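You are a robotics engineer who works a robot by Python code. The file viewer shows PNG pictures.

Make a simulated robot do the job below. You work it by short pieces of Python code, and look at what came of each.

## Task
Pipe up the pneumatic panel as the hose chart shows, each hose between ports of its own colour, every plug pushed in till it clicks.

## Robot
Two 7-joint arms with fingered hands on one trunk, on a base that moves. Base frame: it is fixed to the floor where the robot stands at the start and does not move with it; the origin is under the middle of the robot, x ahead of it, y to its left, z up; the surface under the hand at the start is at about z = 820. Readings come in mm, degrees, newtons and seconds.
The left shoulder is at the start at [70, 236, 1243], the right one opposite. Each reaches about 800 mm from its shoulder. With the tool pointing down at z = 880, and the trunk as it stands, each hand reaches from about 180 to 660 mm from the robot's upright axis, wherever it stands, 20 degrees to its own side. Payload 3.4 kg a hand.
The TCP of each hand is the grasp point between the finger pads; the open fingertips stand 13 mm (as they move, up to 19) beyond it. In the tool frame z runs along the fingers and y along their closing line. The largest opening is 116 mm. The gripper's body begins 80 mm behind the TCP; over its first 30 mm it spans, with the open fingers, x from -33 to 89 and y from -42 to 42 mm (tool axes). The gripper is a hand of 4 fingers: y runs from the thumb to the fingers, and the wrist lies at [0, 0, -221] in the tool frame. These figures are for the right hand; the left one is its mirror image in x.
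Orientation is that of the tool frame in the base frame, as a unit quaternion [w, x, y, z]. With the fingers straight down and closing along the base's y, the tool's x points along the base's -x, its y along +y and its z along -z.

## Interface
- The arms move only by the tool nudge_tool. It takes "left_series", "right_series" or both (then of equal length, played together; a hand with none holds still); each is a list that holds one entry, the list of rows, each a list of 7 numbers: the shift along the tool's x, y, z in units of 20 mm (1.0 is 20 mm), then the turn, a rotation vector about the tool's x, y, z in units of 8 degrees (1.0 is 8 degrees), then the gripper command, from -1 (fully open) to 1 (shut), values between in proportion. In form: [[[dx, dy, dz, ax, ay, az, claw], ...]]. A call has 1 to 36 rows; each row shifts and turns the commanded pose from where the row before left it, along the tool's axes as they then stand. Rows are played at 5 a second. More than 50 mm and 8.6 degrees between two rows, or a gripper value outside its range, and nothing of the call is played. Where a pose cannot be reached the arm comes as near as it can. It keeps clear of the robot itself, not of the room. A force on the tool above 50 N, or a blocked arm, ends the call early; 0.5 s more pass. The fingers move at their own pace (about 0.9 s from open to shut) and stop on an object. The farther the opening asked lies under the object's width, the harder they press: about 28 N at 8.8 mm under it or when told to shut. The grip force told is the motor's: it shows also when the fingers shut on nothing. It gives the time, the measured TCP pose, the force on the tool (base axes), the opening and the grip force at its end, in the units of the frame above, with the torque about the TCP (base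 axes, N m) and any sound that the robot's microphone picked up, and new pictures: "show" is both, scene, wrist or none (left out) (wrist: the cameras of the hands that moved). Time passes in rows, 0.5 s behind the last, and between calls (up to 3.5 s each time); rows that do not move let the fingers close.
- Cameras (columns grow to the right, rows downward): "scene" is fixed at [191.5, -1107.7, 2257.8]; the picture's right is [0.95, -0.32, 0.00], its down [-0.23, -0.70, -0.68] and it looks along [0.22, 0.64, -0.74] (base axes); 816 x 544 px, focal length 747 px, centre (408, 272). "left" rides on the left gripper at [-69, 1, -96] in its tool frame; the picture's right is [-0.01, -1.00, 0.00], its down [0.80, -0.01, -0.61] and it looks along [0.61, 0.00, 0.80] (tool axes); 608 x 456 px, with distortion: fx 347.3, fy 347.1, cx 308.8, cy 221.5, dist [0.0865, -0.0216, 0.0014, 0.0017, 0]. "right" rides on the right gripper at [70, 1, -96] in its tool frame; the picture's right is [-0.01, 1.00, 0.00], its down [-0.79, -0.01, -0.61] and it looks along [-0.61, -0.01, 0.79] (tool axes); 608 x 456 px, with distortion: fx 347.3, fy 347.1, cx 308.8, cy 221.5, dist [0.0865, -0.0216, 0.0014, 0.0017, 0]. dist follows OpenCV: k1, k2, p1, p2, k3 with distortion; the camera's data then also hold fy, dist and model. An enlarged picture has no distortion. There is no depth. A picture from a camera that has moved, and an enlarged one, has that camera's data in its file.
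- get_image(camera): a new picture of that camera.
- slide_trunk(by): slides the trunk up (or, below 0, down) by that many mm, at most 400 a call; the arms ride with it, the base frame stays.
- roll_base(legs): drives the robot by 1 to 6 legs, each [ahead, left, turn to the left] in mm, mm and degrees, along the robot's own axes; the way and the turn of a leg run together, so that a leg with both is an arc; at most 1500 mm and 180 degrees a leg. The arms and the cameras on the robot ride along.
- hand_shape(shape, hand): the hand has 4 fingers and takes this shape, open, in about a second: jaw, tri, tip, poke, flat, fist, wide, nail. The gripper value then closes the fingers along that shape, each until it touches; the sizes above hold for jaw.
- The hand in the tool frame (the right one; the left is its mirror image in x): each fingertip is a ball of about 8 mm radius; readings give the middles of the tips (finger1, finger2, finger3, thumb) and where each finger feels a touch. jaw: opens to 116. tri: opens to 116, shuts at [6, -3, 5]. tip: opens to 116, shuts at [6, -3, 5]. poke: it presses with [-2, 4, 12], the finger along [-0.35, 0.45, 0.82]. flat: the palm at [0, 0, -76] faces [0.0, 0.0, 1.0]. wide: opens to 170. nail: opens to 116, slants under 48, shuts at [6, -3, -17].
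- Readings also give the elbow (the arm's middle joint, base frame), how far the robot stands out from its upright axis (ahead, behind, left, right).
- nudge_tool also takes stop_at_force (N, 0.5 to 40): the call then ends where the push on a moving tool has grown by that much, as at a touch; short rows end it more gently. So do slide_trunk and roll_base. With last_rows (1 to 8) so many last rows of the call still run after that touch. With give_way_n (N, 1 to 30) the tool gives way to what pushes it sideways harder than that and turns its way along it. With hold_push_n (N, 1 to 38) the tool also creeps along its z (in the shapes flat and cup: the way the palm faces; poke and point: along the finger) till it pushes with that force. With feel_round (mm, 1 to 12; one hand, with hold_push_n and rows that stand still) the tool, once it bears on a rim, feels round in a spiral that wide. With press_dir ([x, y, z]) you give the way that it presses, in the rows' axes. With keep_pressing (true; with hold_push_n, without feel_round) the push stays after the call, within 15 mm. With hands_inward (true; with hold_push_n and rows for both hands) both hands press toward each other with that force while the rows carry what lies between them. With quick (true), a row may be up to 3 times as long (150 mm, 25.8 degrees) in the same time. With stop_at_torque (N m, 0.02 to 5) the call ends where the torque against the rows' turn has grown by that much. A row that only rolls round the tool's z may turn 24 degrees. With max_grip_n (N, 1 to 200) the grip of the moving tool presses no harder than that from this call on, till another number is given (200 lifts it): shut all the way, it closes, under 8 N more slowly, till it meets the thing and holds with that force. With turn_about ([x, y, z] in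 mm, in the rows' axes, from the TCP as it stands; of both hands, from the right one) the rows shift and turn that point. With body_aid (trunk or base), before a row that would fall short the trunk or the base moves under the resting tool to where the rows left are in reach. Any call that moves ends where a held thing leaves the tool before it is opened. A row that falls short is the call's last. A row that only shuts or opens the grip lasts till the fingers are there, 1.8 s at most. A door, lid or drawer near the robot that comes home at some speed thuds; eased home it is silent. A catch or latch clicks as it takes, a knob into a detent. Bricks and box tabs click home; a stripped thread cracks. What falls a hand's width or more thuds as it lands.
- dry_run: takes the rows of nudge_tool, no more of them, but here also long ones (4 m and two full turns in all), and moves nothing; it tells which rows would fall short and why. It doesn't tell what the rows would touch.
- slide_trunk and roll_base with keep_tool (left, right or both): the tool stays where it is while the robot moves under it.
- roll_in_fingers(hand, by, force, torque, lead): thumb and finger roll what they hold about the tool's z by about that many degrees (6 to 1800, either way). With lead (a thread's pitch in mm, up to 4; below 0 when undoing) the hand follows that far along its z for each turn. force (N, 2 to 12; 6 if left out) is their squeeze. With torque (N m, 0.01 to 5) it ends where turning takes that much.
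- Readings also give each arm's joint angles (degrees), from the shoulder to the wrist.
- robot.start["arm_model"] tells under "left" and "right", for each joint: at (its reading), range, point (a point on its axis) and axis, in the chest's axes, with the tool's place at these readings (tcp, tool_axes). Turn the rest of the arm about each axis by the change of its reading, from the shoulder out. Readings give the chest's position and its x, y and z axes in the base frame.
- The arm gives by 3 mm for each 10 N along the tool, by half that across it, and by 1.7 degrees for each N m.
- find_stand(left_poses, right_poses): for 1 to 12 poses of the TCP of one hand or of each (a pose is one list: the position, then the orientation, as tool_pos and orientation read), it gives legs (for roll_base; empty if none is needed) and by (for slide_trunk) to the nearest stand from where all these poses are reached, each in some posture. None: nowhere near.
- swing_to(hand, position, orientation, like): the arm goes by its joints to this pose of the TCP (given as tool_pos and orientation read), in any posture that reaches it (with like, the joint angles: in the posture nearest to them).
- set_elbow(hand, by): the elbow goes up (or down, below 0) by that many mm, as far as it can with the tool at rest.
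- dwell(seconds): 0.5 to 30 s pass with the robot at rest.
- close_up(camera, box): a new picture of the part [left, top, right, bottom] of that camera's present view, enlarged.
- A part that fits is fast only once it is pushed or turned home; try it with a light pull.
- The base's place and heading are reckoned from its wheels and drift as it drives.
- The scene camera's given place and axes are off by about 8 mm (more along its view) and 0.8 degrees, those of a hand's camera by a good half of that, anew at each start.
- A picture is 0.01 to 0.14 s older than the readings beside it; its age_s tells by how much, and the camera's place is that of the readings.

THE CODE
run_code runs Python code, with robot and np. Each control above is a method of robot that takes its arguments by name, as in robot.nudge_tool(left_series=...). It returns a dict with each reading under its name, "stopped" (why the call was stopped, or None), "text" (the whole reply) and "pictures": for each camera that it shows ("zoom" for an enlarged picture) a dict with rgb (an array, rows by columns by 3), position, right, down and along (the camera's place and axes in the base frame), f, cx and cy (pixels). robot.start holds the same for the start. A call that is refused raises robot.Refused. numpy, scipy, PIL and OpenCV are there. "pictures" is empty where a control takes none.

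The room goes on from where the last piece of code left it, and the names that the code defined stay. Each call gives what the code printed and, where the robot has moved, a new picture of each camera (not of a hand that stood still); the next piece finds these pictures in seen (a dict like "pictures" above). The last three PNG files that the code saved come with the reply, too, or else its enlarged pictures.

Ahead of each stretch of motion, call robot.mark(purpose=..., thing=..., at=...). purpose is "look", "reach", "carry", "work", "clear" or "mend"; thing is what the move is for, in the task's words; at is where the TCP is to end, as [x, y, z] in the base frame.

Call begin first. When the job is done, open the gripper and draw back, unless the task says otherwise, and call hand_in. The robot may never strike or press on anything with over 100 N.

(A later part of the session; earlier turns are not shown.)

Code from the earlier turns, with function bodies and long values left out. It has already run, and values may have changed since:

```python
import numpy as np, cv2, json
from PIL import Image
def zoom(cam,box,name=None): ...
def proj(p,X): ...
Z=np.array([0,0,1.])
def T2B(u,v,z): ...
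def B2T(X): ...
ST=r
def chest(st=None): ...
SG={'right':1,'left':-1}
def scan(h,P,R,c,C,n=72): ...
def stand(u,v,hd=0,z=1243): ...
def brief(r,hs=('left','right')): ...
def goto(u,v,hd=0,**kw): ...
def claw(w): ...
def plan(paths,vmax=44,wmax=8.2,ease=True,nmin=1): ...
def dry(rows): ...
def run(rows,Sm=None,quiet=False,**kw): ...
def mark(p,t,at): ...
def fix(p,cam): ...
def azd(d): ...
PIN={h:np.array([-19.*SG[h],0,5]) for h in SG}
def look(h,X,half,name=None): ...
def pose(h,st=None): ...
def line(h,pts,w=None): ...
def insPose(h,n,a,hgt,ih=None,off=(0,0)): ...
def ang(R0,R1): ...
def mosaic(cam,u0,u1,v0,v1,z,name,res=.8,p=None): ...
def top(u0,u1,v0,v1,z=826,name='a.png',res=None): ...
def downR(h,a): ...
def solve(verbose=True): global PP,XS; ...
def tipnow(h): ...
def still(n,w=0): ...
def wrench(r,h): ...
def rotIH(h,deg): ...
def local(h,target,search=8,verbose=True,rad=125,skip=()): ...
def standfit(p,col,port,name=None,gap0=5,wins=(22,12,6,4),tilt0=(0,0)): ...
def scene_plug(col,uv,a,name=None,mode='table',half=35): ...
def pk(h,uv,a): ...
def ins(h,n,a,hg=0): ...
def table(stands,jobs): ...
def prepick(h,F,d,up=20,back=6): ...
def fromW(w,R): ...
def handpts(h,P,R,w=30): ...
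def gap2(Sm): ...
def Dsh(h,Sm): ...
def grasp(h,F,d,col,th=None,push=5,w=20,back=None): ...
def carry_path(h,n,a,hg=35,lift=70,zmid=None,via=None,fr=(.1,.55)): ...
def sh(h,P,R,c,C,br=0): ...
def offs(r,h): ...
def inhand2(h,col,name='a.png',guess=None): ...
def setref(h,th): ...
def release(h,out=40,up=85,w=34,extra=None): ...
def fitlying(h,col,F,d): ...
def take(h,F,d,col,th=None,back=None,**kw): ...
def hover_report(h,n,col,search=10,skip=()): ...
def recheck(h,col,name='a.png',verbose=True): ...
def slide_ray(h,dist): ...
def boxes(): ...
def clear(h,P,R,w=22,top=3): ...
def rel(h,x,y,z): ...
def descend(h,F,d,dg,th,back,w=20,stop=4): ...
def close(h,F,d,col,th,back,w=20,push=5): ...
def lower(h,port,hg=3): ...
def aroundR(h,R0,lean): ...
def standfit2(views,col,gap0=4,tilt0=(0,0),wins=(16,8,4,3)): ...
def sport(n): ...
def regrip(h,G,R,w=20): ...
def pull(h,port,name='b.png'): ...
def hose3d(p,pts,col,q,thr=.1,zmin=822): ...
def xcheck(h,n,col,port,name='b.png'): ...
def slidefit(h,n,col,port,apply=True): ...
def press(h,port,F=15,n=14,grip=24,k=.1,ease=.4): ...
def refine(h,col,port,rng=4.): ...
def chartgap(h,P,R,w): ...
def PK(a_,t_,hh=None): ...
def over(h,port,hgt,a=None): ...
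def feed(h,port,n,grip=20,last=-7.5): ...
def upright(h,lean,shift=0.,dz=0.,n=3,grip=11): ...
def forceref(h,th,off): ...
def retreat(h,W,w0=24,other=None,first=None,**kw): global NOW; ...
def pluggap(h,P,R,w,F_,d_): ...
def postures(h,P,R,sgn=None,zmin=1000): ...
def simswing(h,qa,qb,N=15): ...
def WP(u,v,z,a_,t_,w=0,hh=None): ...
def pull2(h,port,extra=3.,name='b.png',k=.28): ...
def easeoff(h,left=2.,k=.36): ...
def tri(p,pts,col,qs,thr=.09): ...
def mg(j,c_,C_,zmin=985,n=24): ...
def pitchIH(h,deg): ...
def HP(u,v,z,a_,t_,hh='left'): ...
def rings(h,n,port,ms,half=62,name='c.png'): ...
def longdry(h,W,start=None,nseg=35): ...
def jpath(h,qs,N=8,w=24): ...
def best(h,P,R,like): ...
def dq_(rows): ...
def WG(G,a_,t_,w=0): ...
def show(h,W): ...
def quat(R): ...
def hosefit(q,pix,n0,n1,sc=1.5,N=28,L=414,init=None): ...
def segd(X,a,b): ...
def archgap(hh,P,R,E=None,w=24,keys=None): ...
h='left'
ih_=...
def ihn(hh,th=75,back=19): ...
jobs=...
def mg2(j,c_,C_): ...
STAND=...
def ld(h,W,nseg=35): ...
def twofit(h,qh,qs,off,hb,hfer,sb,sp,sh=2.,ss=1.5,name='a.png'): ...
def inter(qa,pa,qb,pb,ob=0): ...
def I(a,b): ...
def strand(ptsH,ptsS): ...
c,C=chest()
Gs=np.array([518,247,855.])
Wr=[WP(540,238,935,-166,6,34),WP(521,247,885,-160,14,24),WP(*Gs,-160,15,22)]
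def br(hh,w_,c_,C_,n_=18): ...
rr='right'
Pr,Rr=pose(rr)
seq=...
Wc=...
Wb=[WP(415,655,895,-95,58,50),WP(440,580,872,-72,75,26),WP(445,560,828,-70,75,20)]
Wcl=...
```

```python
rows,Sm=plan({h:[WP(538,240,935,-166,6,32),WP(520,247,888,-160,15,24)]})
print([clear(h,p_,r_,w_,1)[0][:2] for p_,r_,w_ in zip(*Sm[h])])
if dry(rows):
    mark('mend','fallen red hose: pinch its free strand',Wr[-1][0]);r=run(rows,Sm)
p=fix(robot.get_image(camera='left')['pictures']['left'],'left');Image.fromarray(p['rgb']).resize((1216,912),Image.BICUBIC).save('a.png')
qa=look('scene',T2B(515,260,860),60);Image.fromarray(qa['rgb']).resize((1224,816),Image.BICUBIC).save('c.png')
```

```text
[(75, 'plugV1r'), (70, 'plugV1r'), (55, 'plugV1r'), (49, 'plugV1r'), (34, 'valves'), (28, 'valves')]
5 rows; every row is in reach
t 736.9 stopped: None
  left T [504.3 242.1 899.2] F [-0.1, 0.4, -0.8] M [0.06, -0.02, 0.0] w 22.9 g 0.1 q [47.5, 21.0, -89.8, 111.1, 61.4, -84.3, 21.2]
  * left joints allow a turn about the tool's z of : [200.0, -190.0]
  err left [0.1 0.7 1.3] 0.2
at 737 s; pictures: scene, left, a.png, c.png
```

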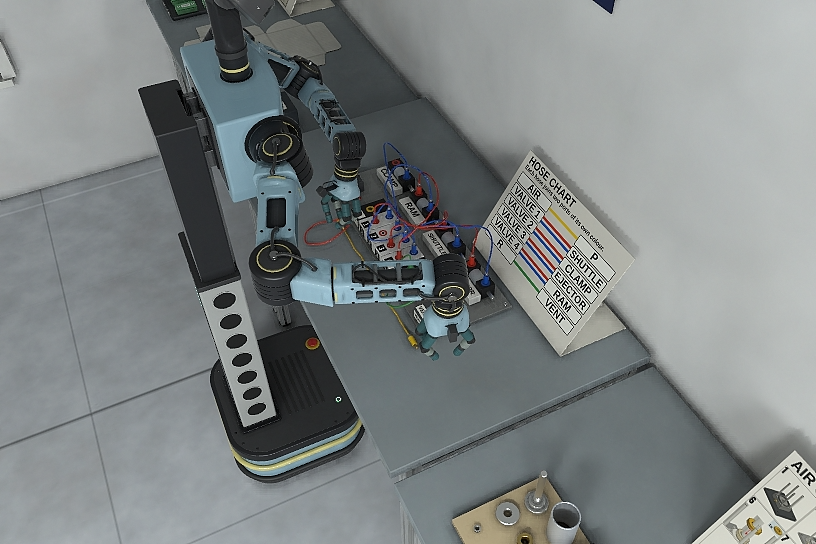

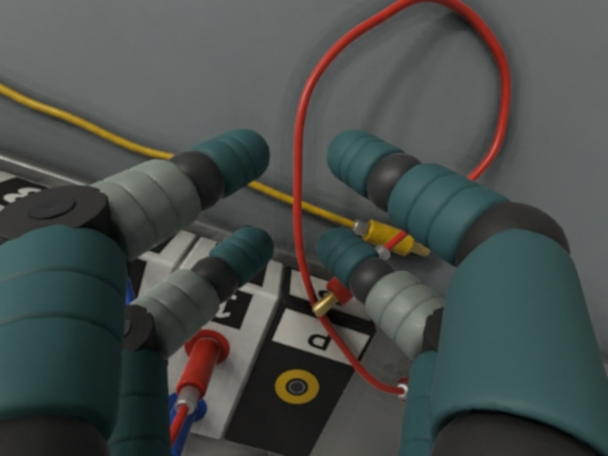

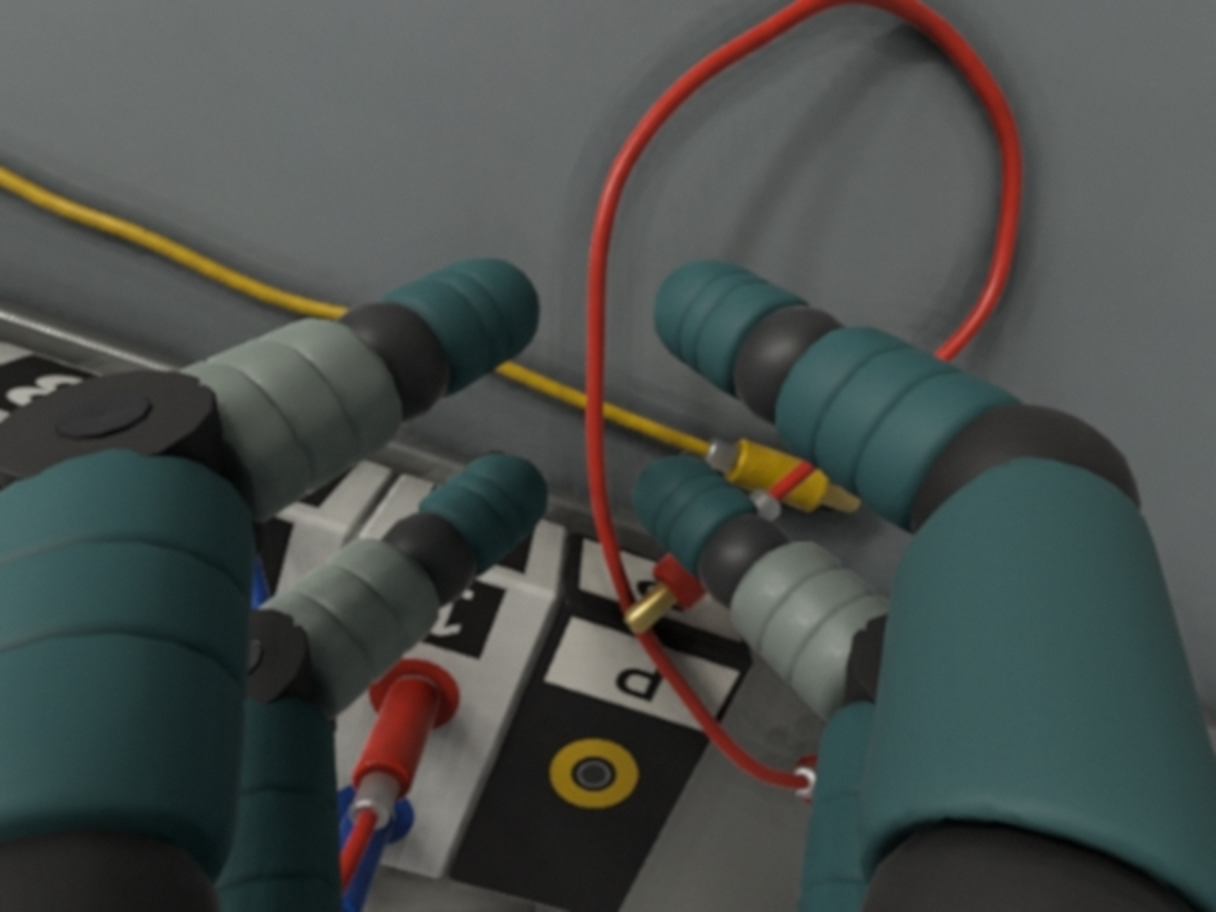

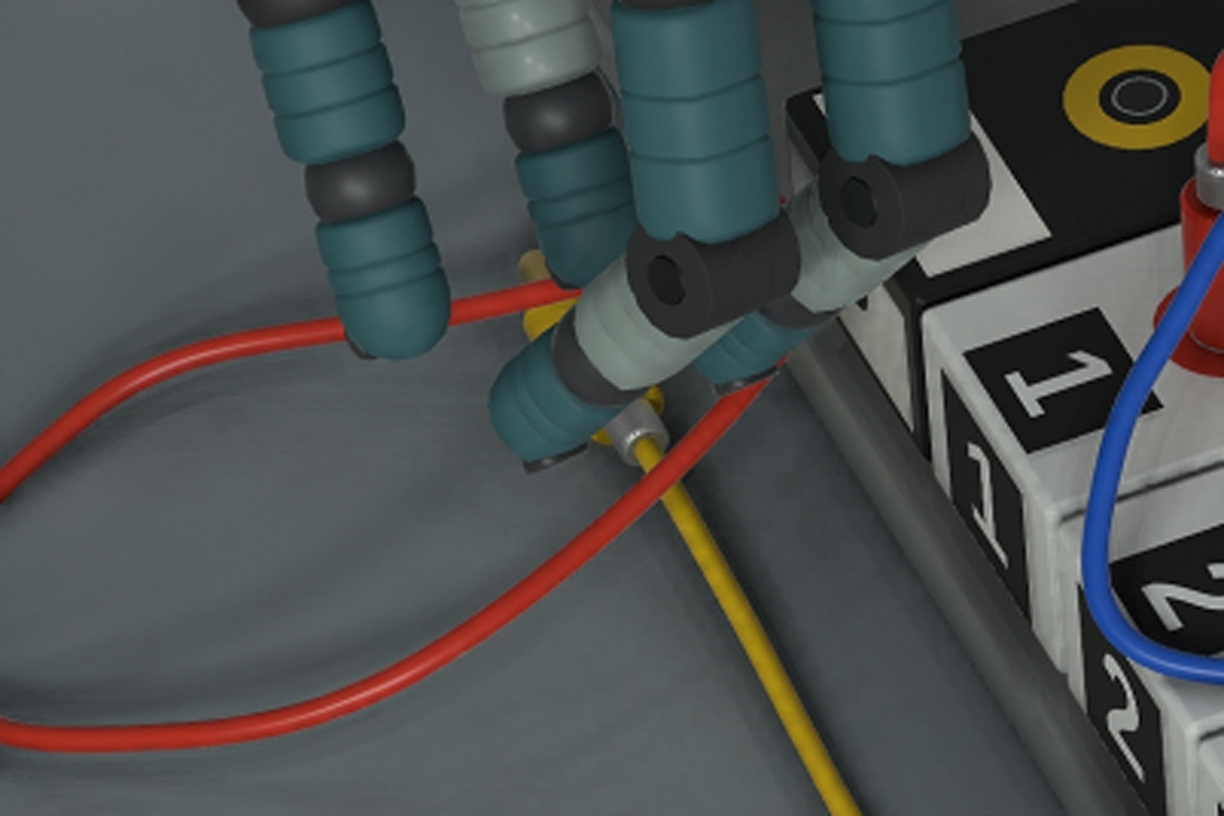

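```python
pv=local(h,'P',search=6,skip=());off=sport('P')-pv;print('scene - arm',B2T(off))
strand([(622,165),(600,240),(596,300),(595,360),(594,420),(597,480)],[(0,728),(120,740),(260,722),(400,675),(520,603),(620,520),(700,445),(765,378),(790,350)])
```

```text
local shift [-1.1 -3.2 -1. ] rot [0. 0. 0.] [('P', 72, 0.0, 11.5)]
scene - arm [0.4 1.9 1. ]
   (622, 165) [465. 234. 849.] 0.7
   (600, 240) [481. 234. 852.] 0.3
   (596, 300) [493. 238. 853.] 0.6
   (595, 360) [505. 242. 855.] 0.5
   (594, 420) [518. 246. 858.] 0.3
   (597, 480) [530. 252. 860.] 0.7
at 737 s; pictures: 3591_zoom.png, 3593_zoom.png, 3595_zoom.png
```

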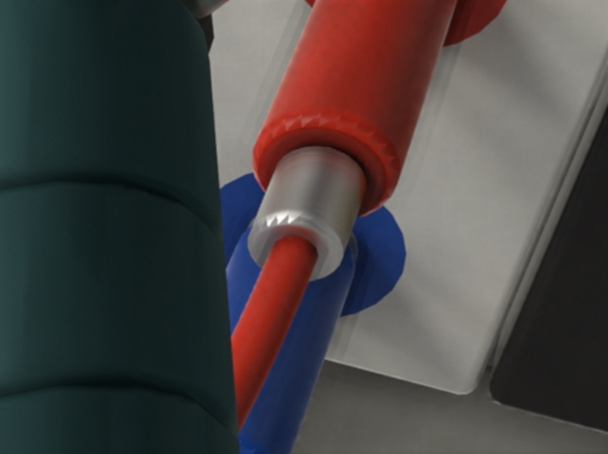

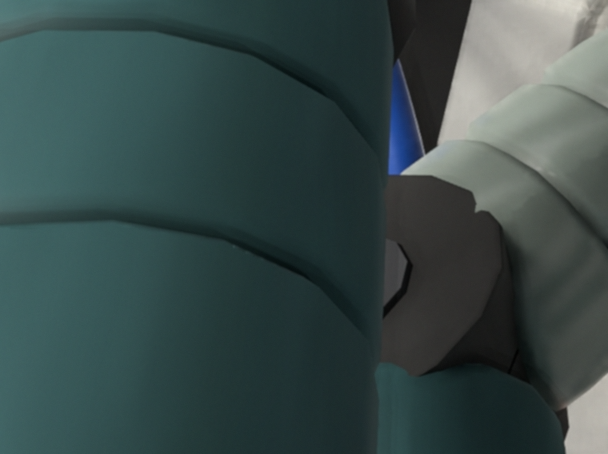

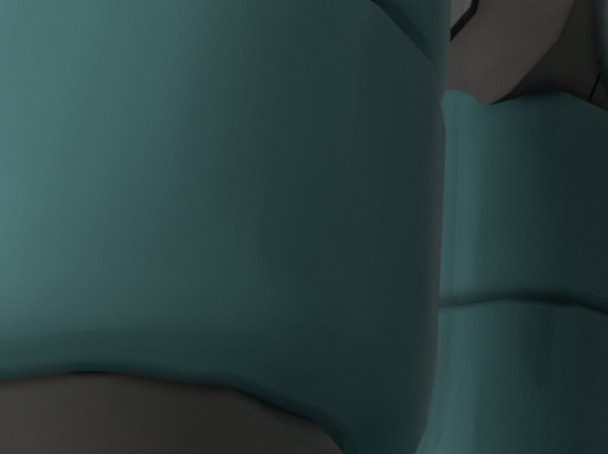

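```python
rows,Sm=line(h,[WP(519,246.6,872,-160,15,22),WP(518,246.3,861,-160,15,20),WP(518,246.3,856,-160,15,18)])
r=run(rows,Sm)
P,R=pose(h);print(B2T(P+R@PIN[h]))
p=look(h,P+R@PIN[h],30,'a.png');X=T2B(518,246,857.3);print(proj(p,X),proj(p,P+R@PIN[h]))
look('scene',T2B(518,246,857)+off,30,'b.png');
```

```text
t 738.0 stopped: None
  left T [502.2 241.6 866.7] F [-0.2, -0.4, -0.2] M [0.03, 0.01, 0.01] w 18.4 g 0.1 q [45.0, 20.0, -91.9, 106.2, 58.8, -80.7, 18.9]
  * left joints allow a turn about the tool's z of : [200.0, -200.0]
  err left [0.5 0.4 1.4] 0.1
[518.5 246.6 857.4]
[302.2 224.5] [305.3 229.8]
at 738 s; pictures: scene, left, a.png, b.png
```

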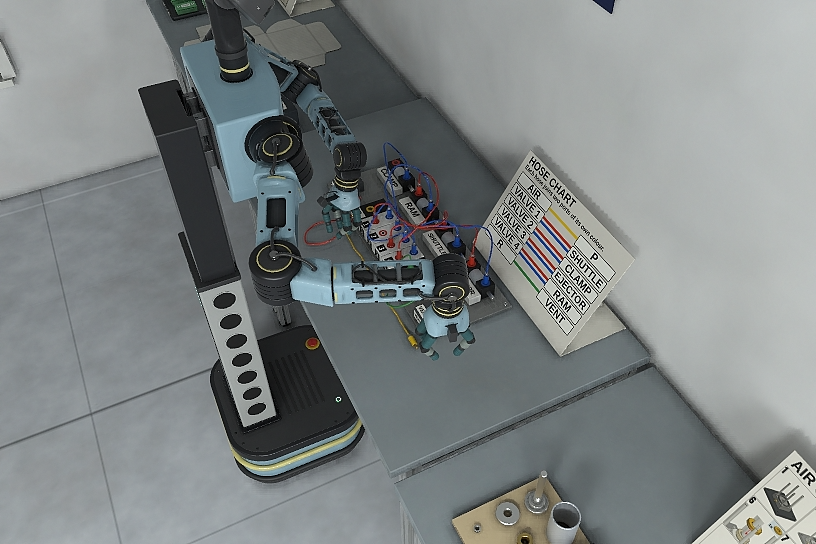

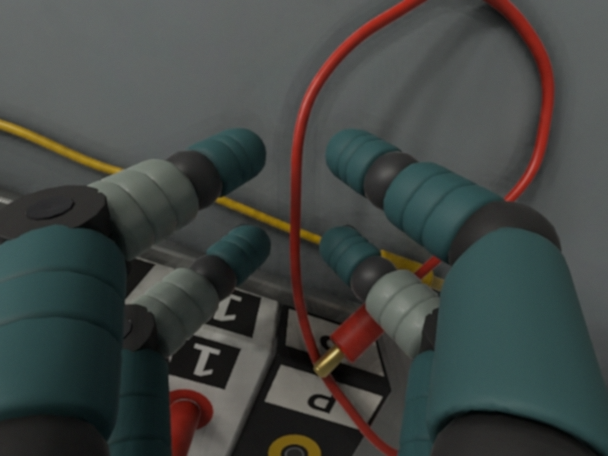

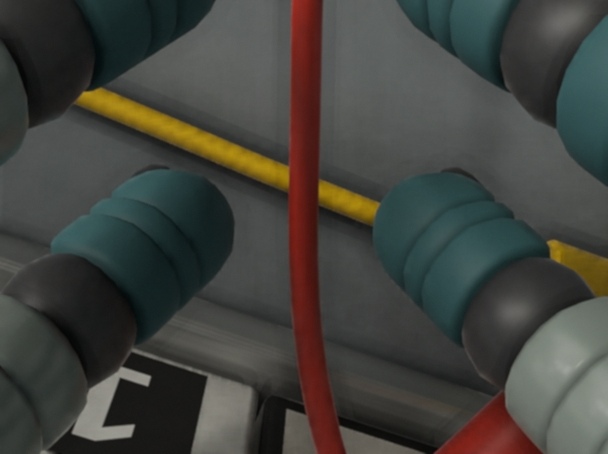

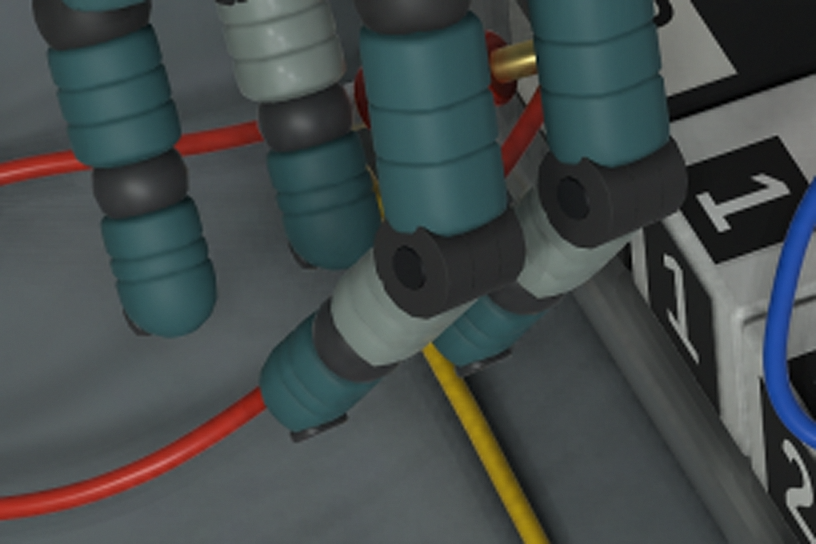

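```python
P,R=pose(h);dn=[float(x) for x in R.T@(-2.2*Z)/20]
r=run({h:[[*dn,0,0,0,claw(14)]]+still(3)},max_grip_n=12)
look(h,P+R@PIN[h],30,'a.png');
```

```text
t 740.1 stopped: None
  left T [502.3 241.1 865. ] F [-0.1, -0.4, -0.1] M [0.01, 0.01, 0.01] w 0.1 g 11.6 q [44.9, 19.9, -92.0, 105.9, 58.6, -80.5, 18.7]
  * left_mean force : [-0.22, 0.18, -0.14]
  * right_mean force : [-0.11, -0.05, 0.02]
  * left joints allow a turn about the tool's z of : [200.0, -200.0]
at 740 s; pictures: scene, left, a.png
```

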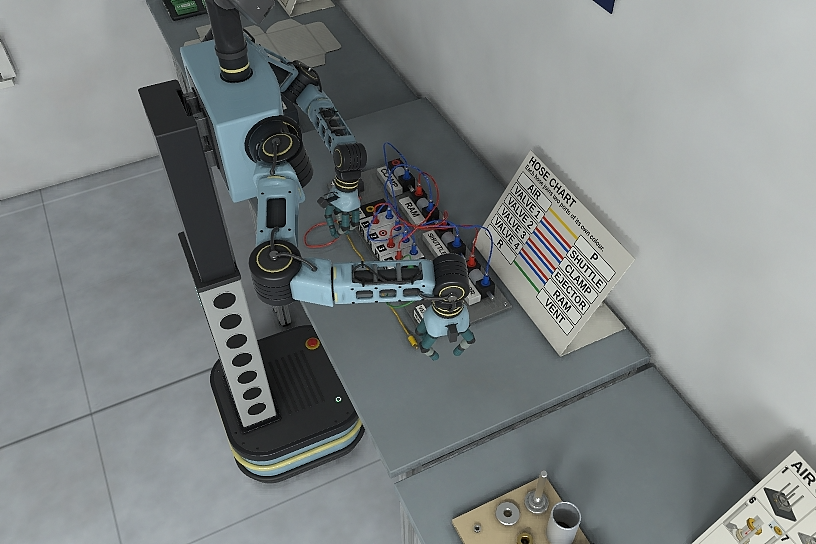

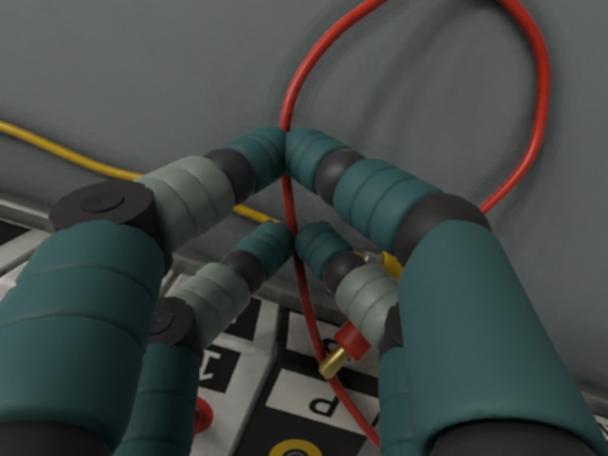

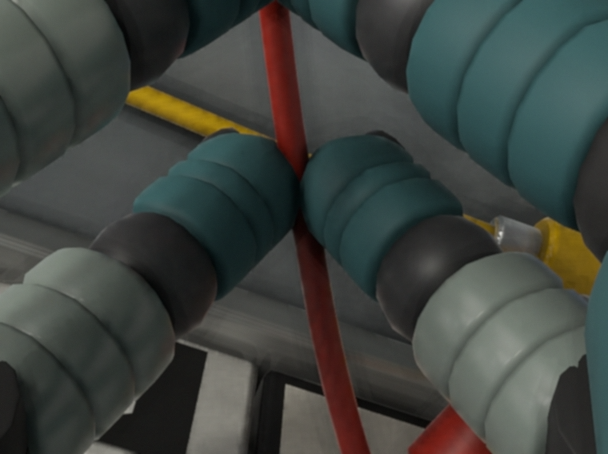

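```python
P,R=pose(h);dn=[float(x) for x in R.T@(-4*Z)/20]
r=run({h:still(2,16)+[[*dn,0,0,0,claw(16)]]*2+still(1,16)+still(3)},max_grip_n=12)
P,R=pose(h);print(B2T(P+R@PIN[h]),r['left_fingertips']);look(h,P+R@PIN[h],30,'a.png');look('scene',T2B(518,246,857)+off,30,'b.png');
```

```text
t 746.0 stopped: None
  left T [503.6 242.1 857.2] F [-0.7, -0.1, -0.5] M [0.0, 0.03, -0.05] w 0.1 g 12.2 q [44.4, 19.9, -92.4, 104.8, 58.1, -79.6, 18.0]
  * left_mean force : [0.07, 0.05, -0.14]
  * right_mean force : [-0.08, 0.17, 0.02]
  * left joints allow a turn about the tool's z of : [200.0, -200.0]
[518.6 246.9 847.3] [[-18.9, 7.1, 8.2], [18.7, 6.0, 6.1], [18.6, -5.5, 5.7], [-19.6, -3.5, 5.4]]
at 746 s; pictures: scene, left, a.png, b.png
```

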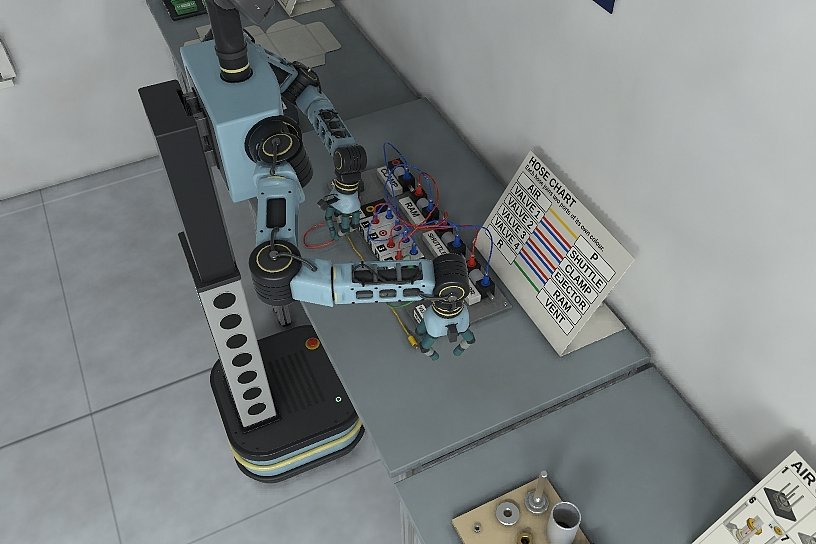

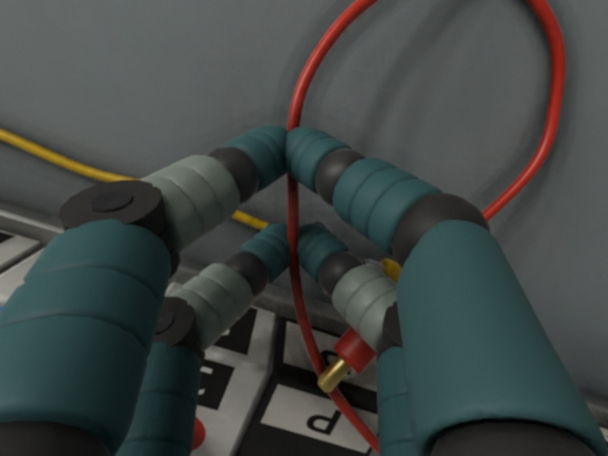

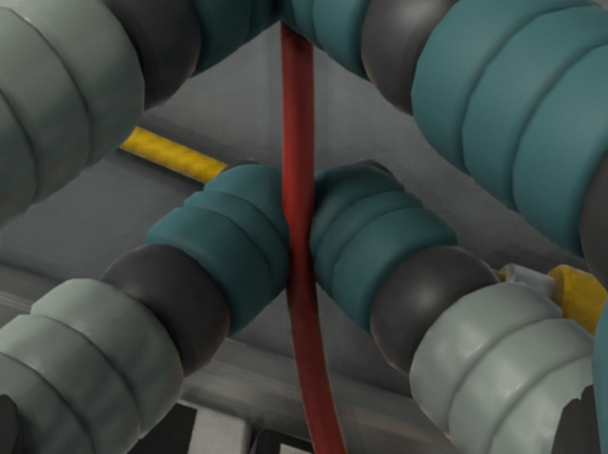

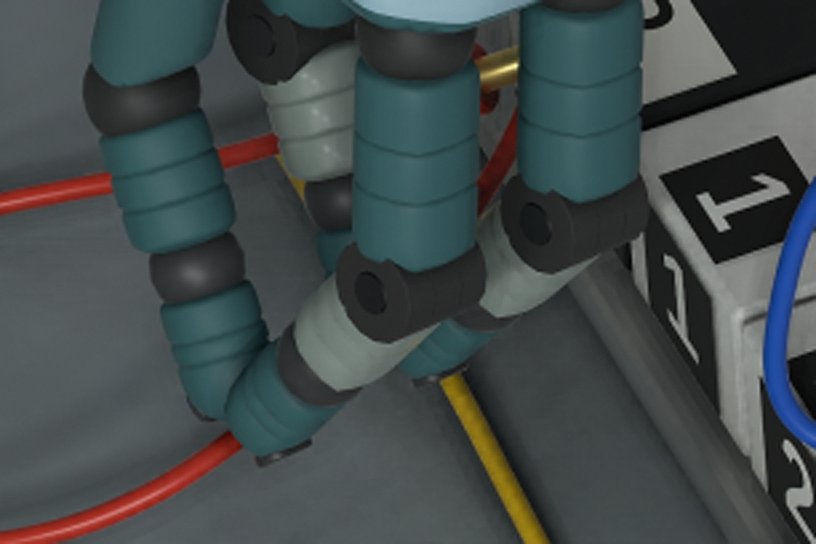

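```python
rows,Sm=plan({h:[WP(514,250,885,-160,18),WP(503,270,925,-158,24),WP(498,300,940,-156,28)]},vmax=24)
if dry(rows):
    mark('mend','fallen red hose: draw it out along the table',WP(402,665,858,-110,50)[0]);r=run(rows,Sm)
qa=look('scene',T2B(510,310,870),110);Image.fromarray(qa['rgb']).resize((1224,816),Image.BICUBIC).save('c.png')
```

```text
7 rows; every row is in reach
t 748.1 stopped: None
  left T [484.2 295.3 954.4] F [-0.5, -0.1, -0.1] M [-0.02, -0.06, 0.02] w 0.1 g 11.9 q [46.4, 36.6, -81.2, 123.1, 77.7, -84.3, 18.0]
  * left joints allow a turn about the tool's z of : [190.0, -160.0]
  err left [-1.9 -0.2  0.2] 0.3
at 748 s; pictures: scene, left, c.png
```

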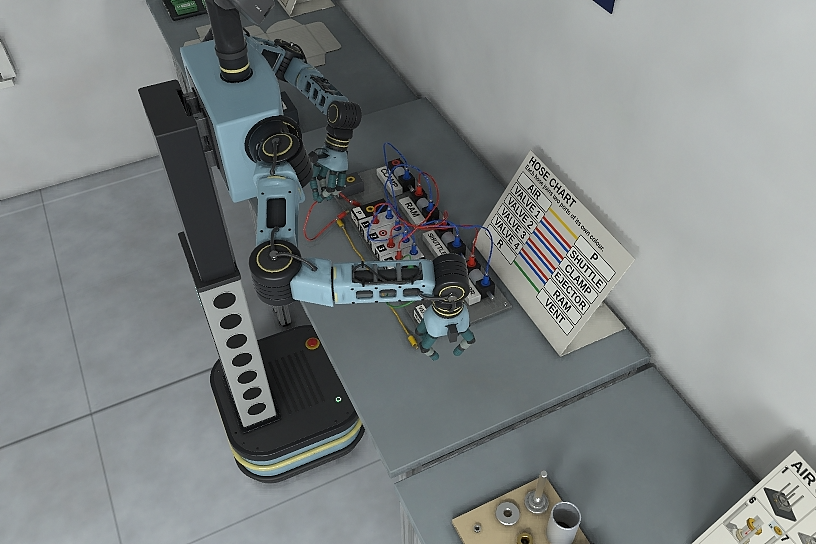

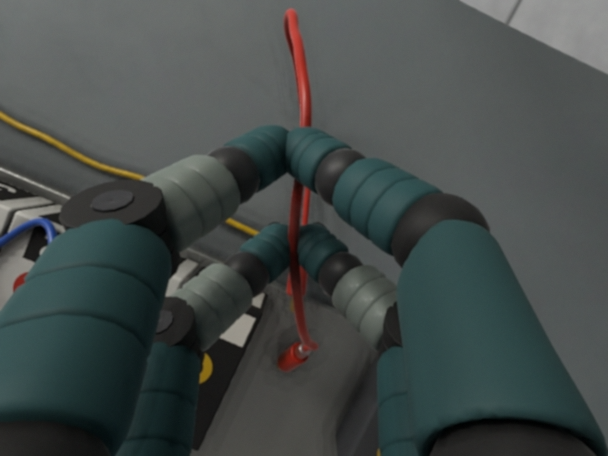

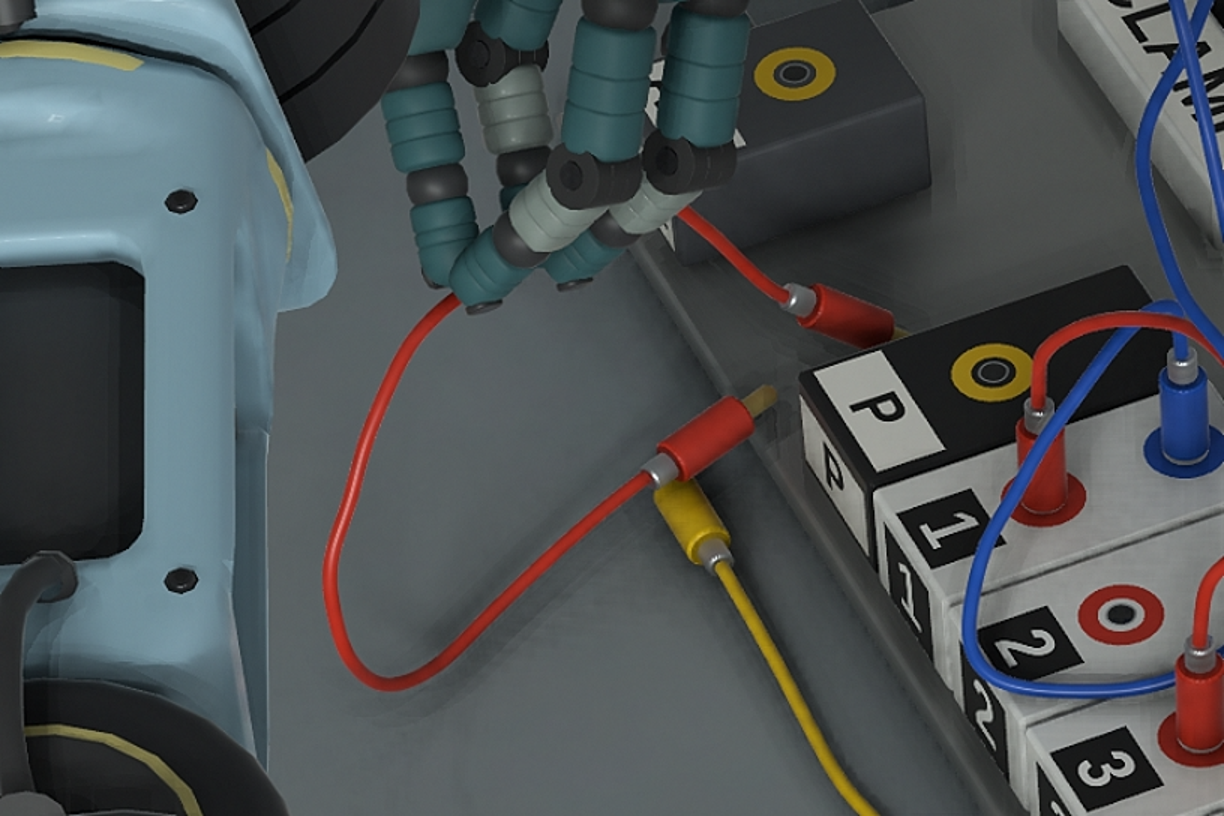

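```python
rows,Sm=plan({h:[WP(497,358,955,-168,34)]},vmax=26)
if dry(rows):
    r=run(rows,Sm)
    r=goto(180,268,-1.5);STAND+=1;brief(r,['left']);c,C=chest()
qa=look('scene',T2B(480,380,860),130);Image.fromarray(qa['rgb']).resize((1224,816),Image.BICUBIC).save('c.png')
```

```text
3 rows; every row is in reach
t 751.6 stopped: None
  left T [484.7 356.5 969.7] F [0.6, 0.2, -0.4] M [0.0, 0.0, -0.01] w 0.1 g 12.2 q [47.5, 45.4, -78.4, 123.0, 89.5, -89.9, -1.4]
  * left joints allow a turn about the tool's z of : [170.0, -170.0]
  err left [ 0.1 -0.  -3.3] 0.6
base at [175.6 269.6   0. ] -1.6000000000000005 None
t 753.7 stopped: None
  left T [393.4 357.6 969. ] F [0.5, -0.2, -0.7] M [0.01, 0.0, -0.01] w 0.1 g 11.9 q [47.6, 45.4, -78.4, 123.0, 89.5, -89.9, -1.3]
at 754 s; pictures: scene, right, left, c.png
```

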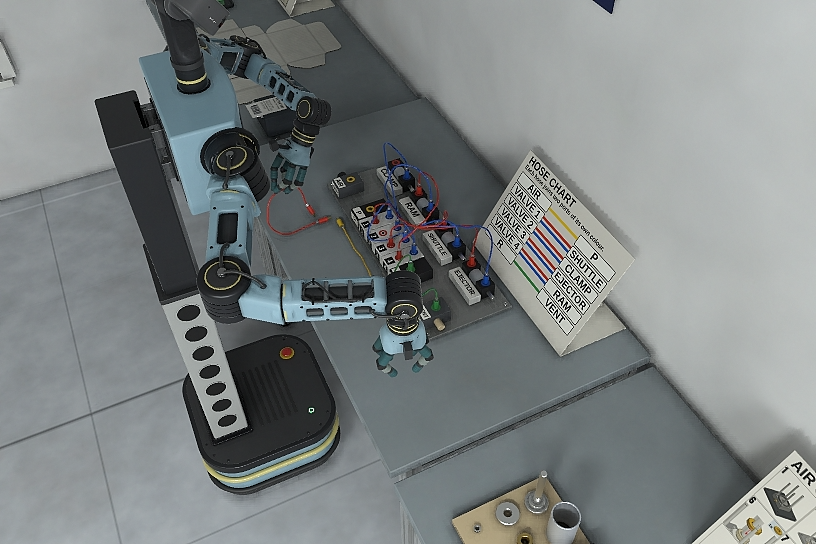

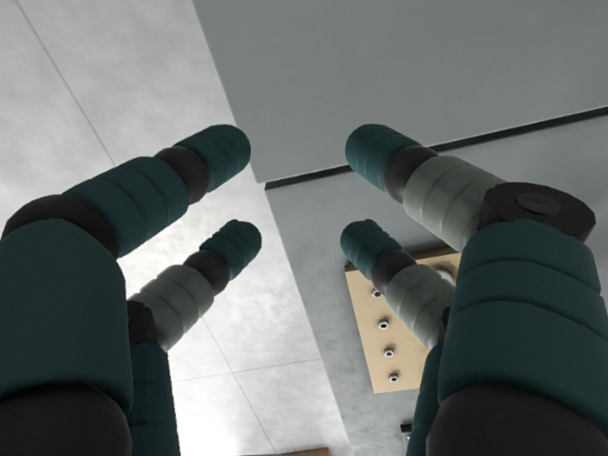

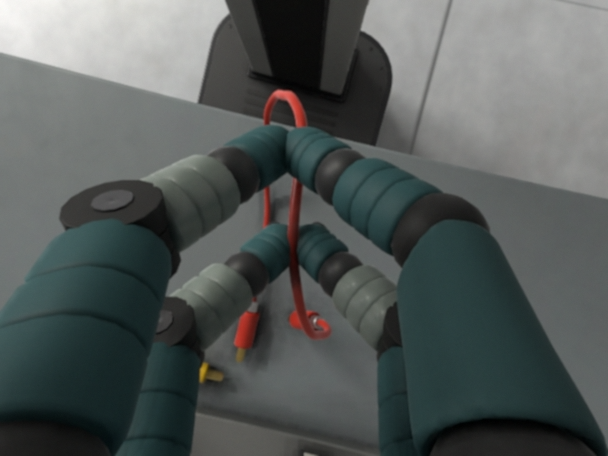

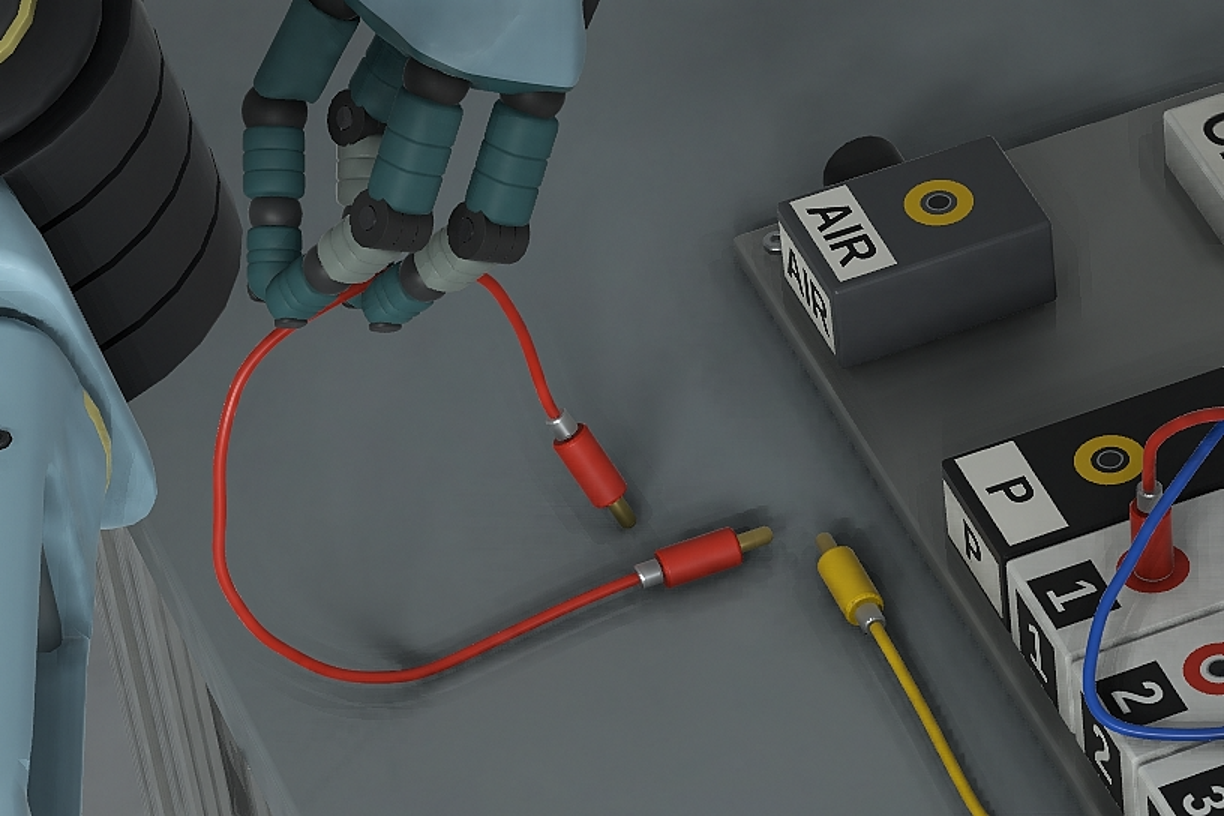

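```python
q=fix(zoom('scene',[215,70,345,160]),'scene');Image.fromarray(q['rgb']).resize((1224,816),Image.BICUBIC).save('a.png')
top(250,700,480,1050,name='b.png');
```

```text
at 757 s; pictures: a.png, b.png
```

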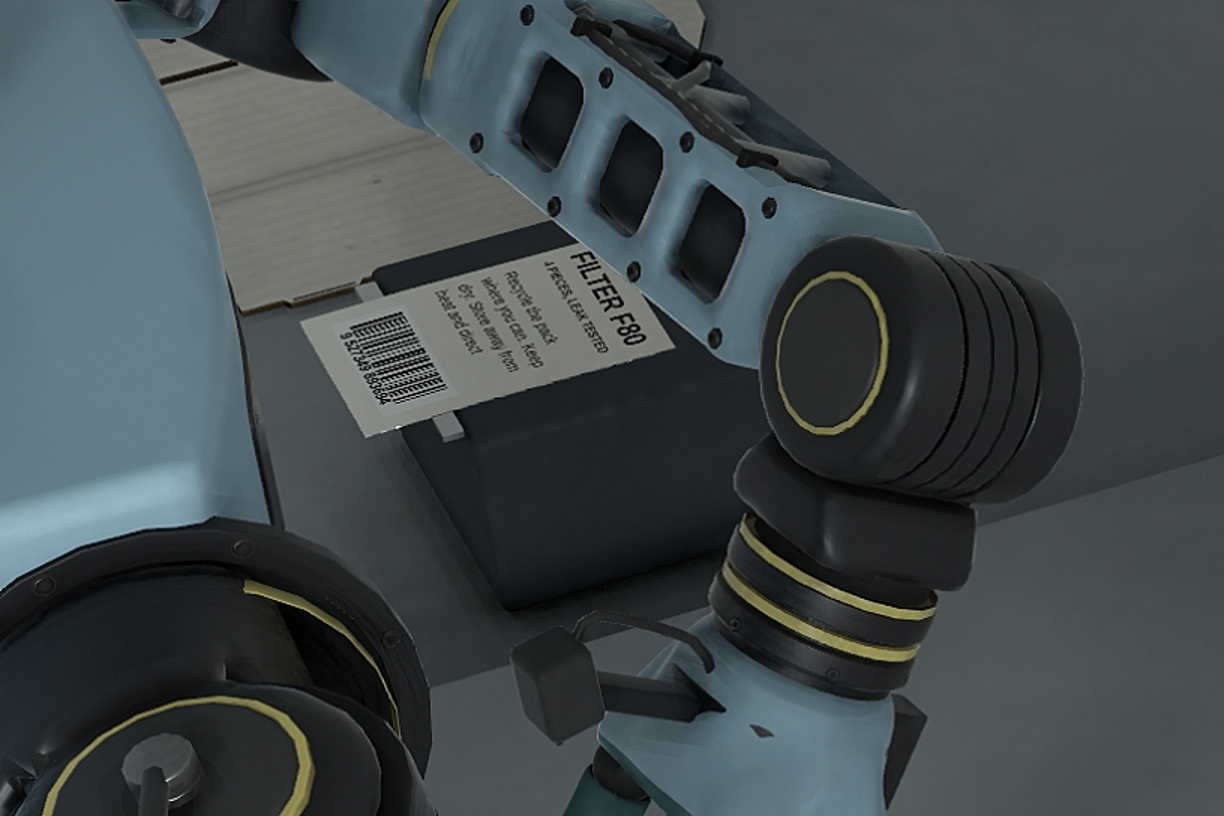

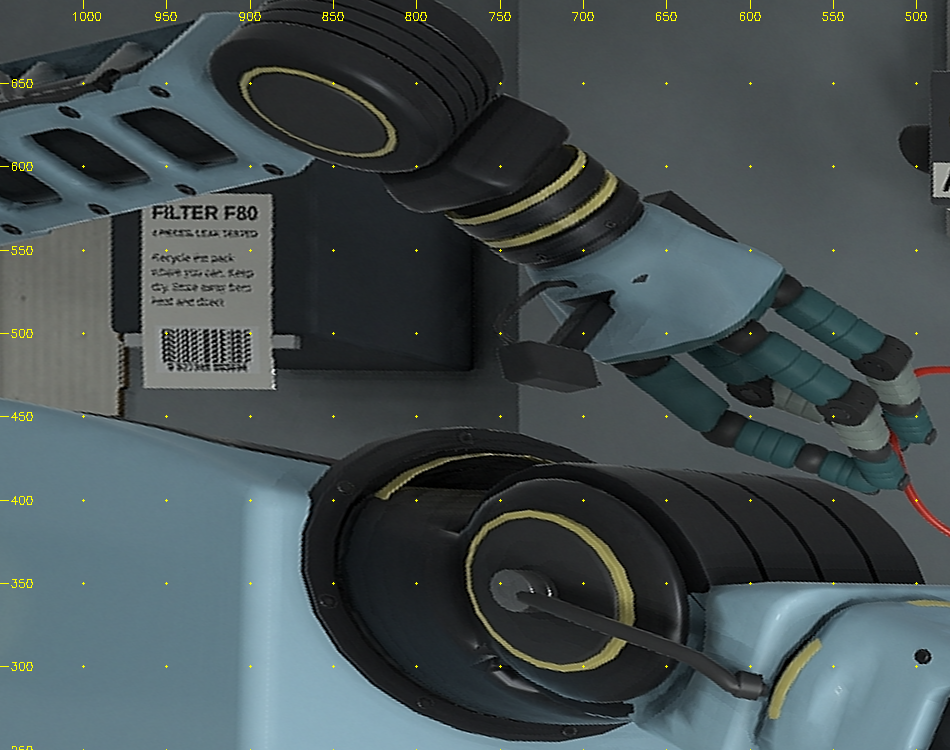

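```python
P,R=pose(h);print(B2T(P+R@PIN[h]))
Wc=[WP(432,440,975,-163,34),WP(468,570,975,-155,35),WP(478,655,965,-150,35),WP(440,662,905,-150,35),WP(392,660,852,-150,35)]
Wb=[WP(395,660,905,-145,32,50),WP(440,662,940,-75,35,40),WP(480,662,880,-5,72,26),WP(500,662,828,0,75,26)]
for w_ in Wc+Wb:br(h,w_,c,C)
print(ld(h,Wc));print(ld(h,Wc+Wb))
```

```text
[404.5 358.5 952.7]
[432. 440. 975.] 318 (154, 'AIR') [(19, [70, 63, -96, 125, 103, -82, -13]), (5, [-60, 139, 27, 125, 131, -52, -30])]
[468. 570. 975.] 367 (162, 'AIR') [(19, [28, 77, -48, 113, 102, -95, -32]), (16, [-49, 120, 12, 113, 129, -67, -46]), (1, [111, -22, 140, 113, 56, 70, 53])]
[478. 655. 965.] 414 (209, 'plate') [(21, [98, 84, -125, 100, 111, -88, -48]), (20, [-45, 126, -6, 100, 144, -65, -66]), (12, [106, -4, 135, 100, 48, 71, 53])]
[440. 662. 905.] 416 (185, 'plate') [(32, [23, 85, -58, 100, 104, -82, -51]), (10, [-56, 120, -3, 100, 137, -57, -66]), (13, [87, -10, 126, 100, 69, 75, 41])]
[392. 660. 852.] 415 (184, 'plate') [(38, [-17, 80, -26, 100, 96, -76, -53]), (16, [80, -7, 131, 100, 75, 68, 36])]
[395. 660. 905.] 375 (205, 'plate') [(16, [-50, 67, 22, 111, 88, -91, -46]), (33, [-20, 103, -30, 111, 115, -60, -52]), (13, [86, -10, 126, 111, 77, 72, 33])]
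[440. 662. 940.] 358 (213, 'plate') [(17, [-39, 29, 44, 115, 81, -97, 1]), (28, [78, 115, -117, 115, 122, -51, -8]), (19, [88, 3, 123, 115, 97, 95, 75]), (18, [-32, 129, -46, 115, 31, 38, 104])]
[480. 662. 880.] 387 (173, 'plate') [(10, [46, 83, -136, 108, 99, 75, 66]), (17, [-48, -3, 36, 108, 116, -39, -15])]
[500. 662. 828.] 438 (147, 'plate') [(42, [-24, 68, -56, 93, 90, 64, 66]), (13, [156, 112, 124, 93, 90, 64, 66]), (20, [-40, -3, 31, 93, 130, -37, -33])]
every row is in reach
left hand would fall short: row 31, 32, 33, 34, 35 (row 31: joint 2, 3 at its end (1 is at the shoulder); short by 9.0 mm and 7.0 degrees; another pos
at 759 s; pictures: scene
```

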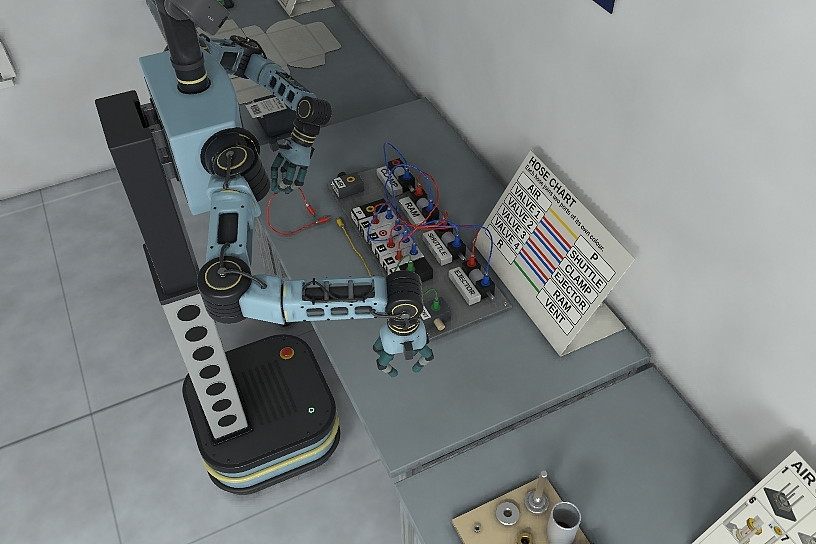

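```python
rows,Sm=plan({h:[WP(432,440,978,-163,34),WP(468,570,978,-156,35),WP(500,650,972,-153,35)]},vmax=32)
if dry(rows):
    r=run(rows,Sm)
top(330,700,270,740,name='b.png')
qa=look('scene',T2B(500,520,880),150);Image.fromarray(qa['rgb']).resize((1224,816),Image.BICUBIC).save('c.png')
```

```text
11 rows; every row is in reach
t 764.2 stopped: None
  left T [489.1 646.3 989.4] F [-0.1, 0.3, -1.0] M [-0.02, 0.01, -0.01] w 0.1 g 12.0 q [45.5, 81.2, -65.7, 98.0, 105.2, -96.7, -46.7]
  * left joints allow a turn about the tool's z of : [120.0, -220.0]
  err left [-0.6  1.2  0.5] 0.2
at 765 s; pictures: scene, left, b.png, c.png
```

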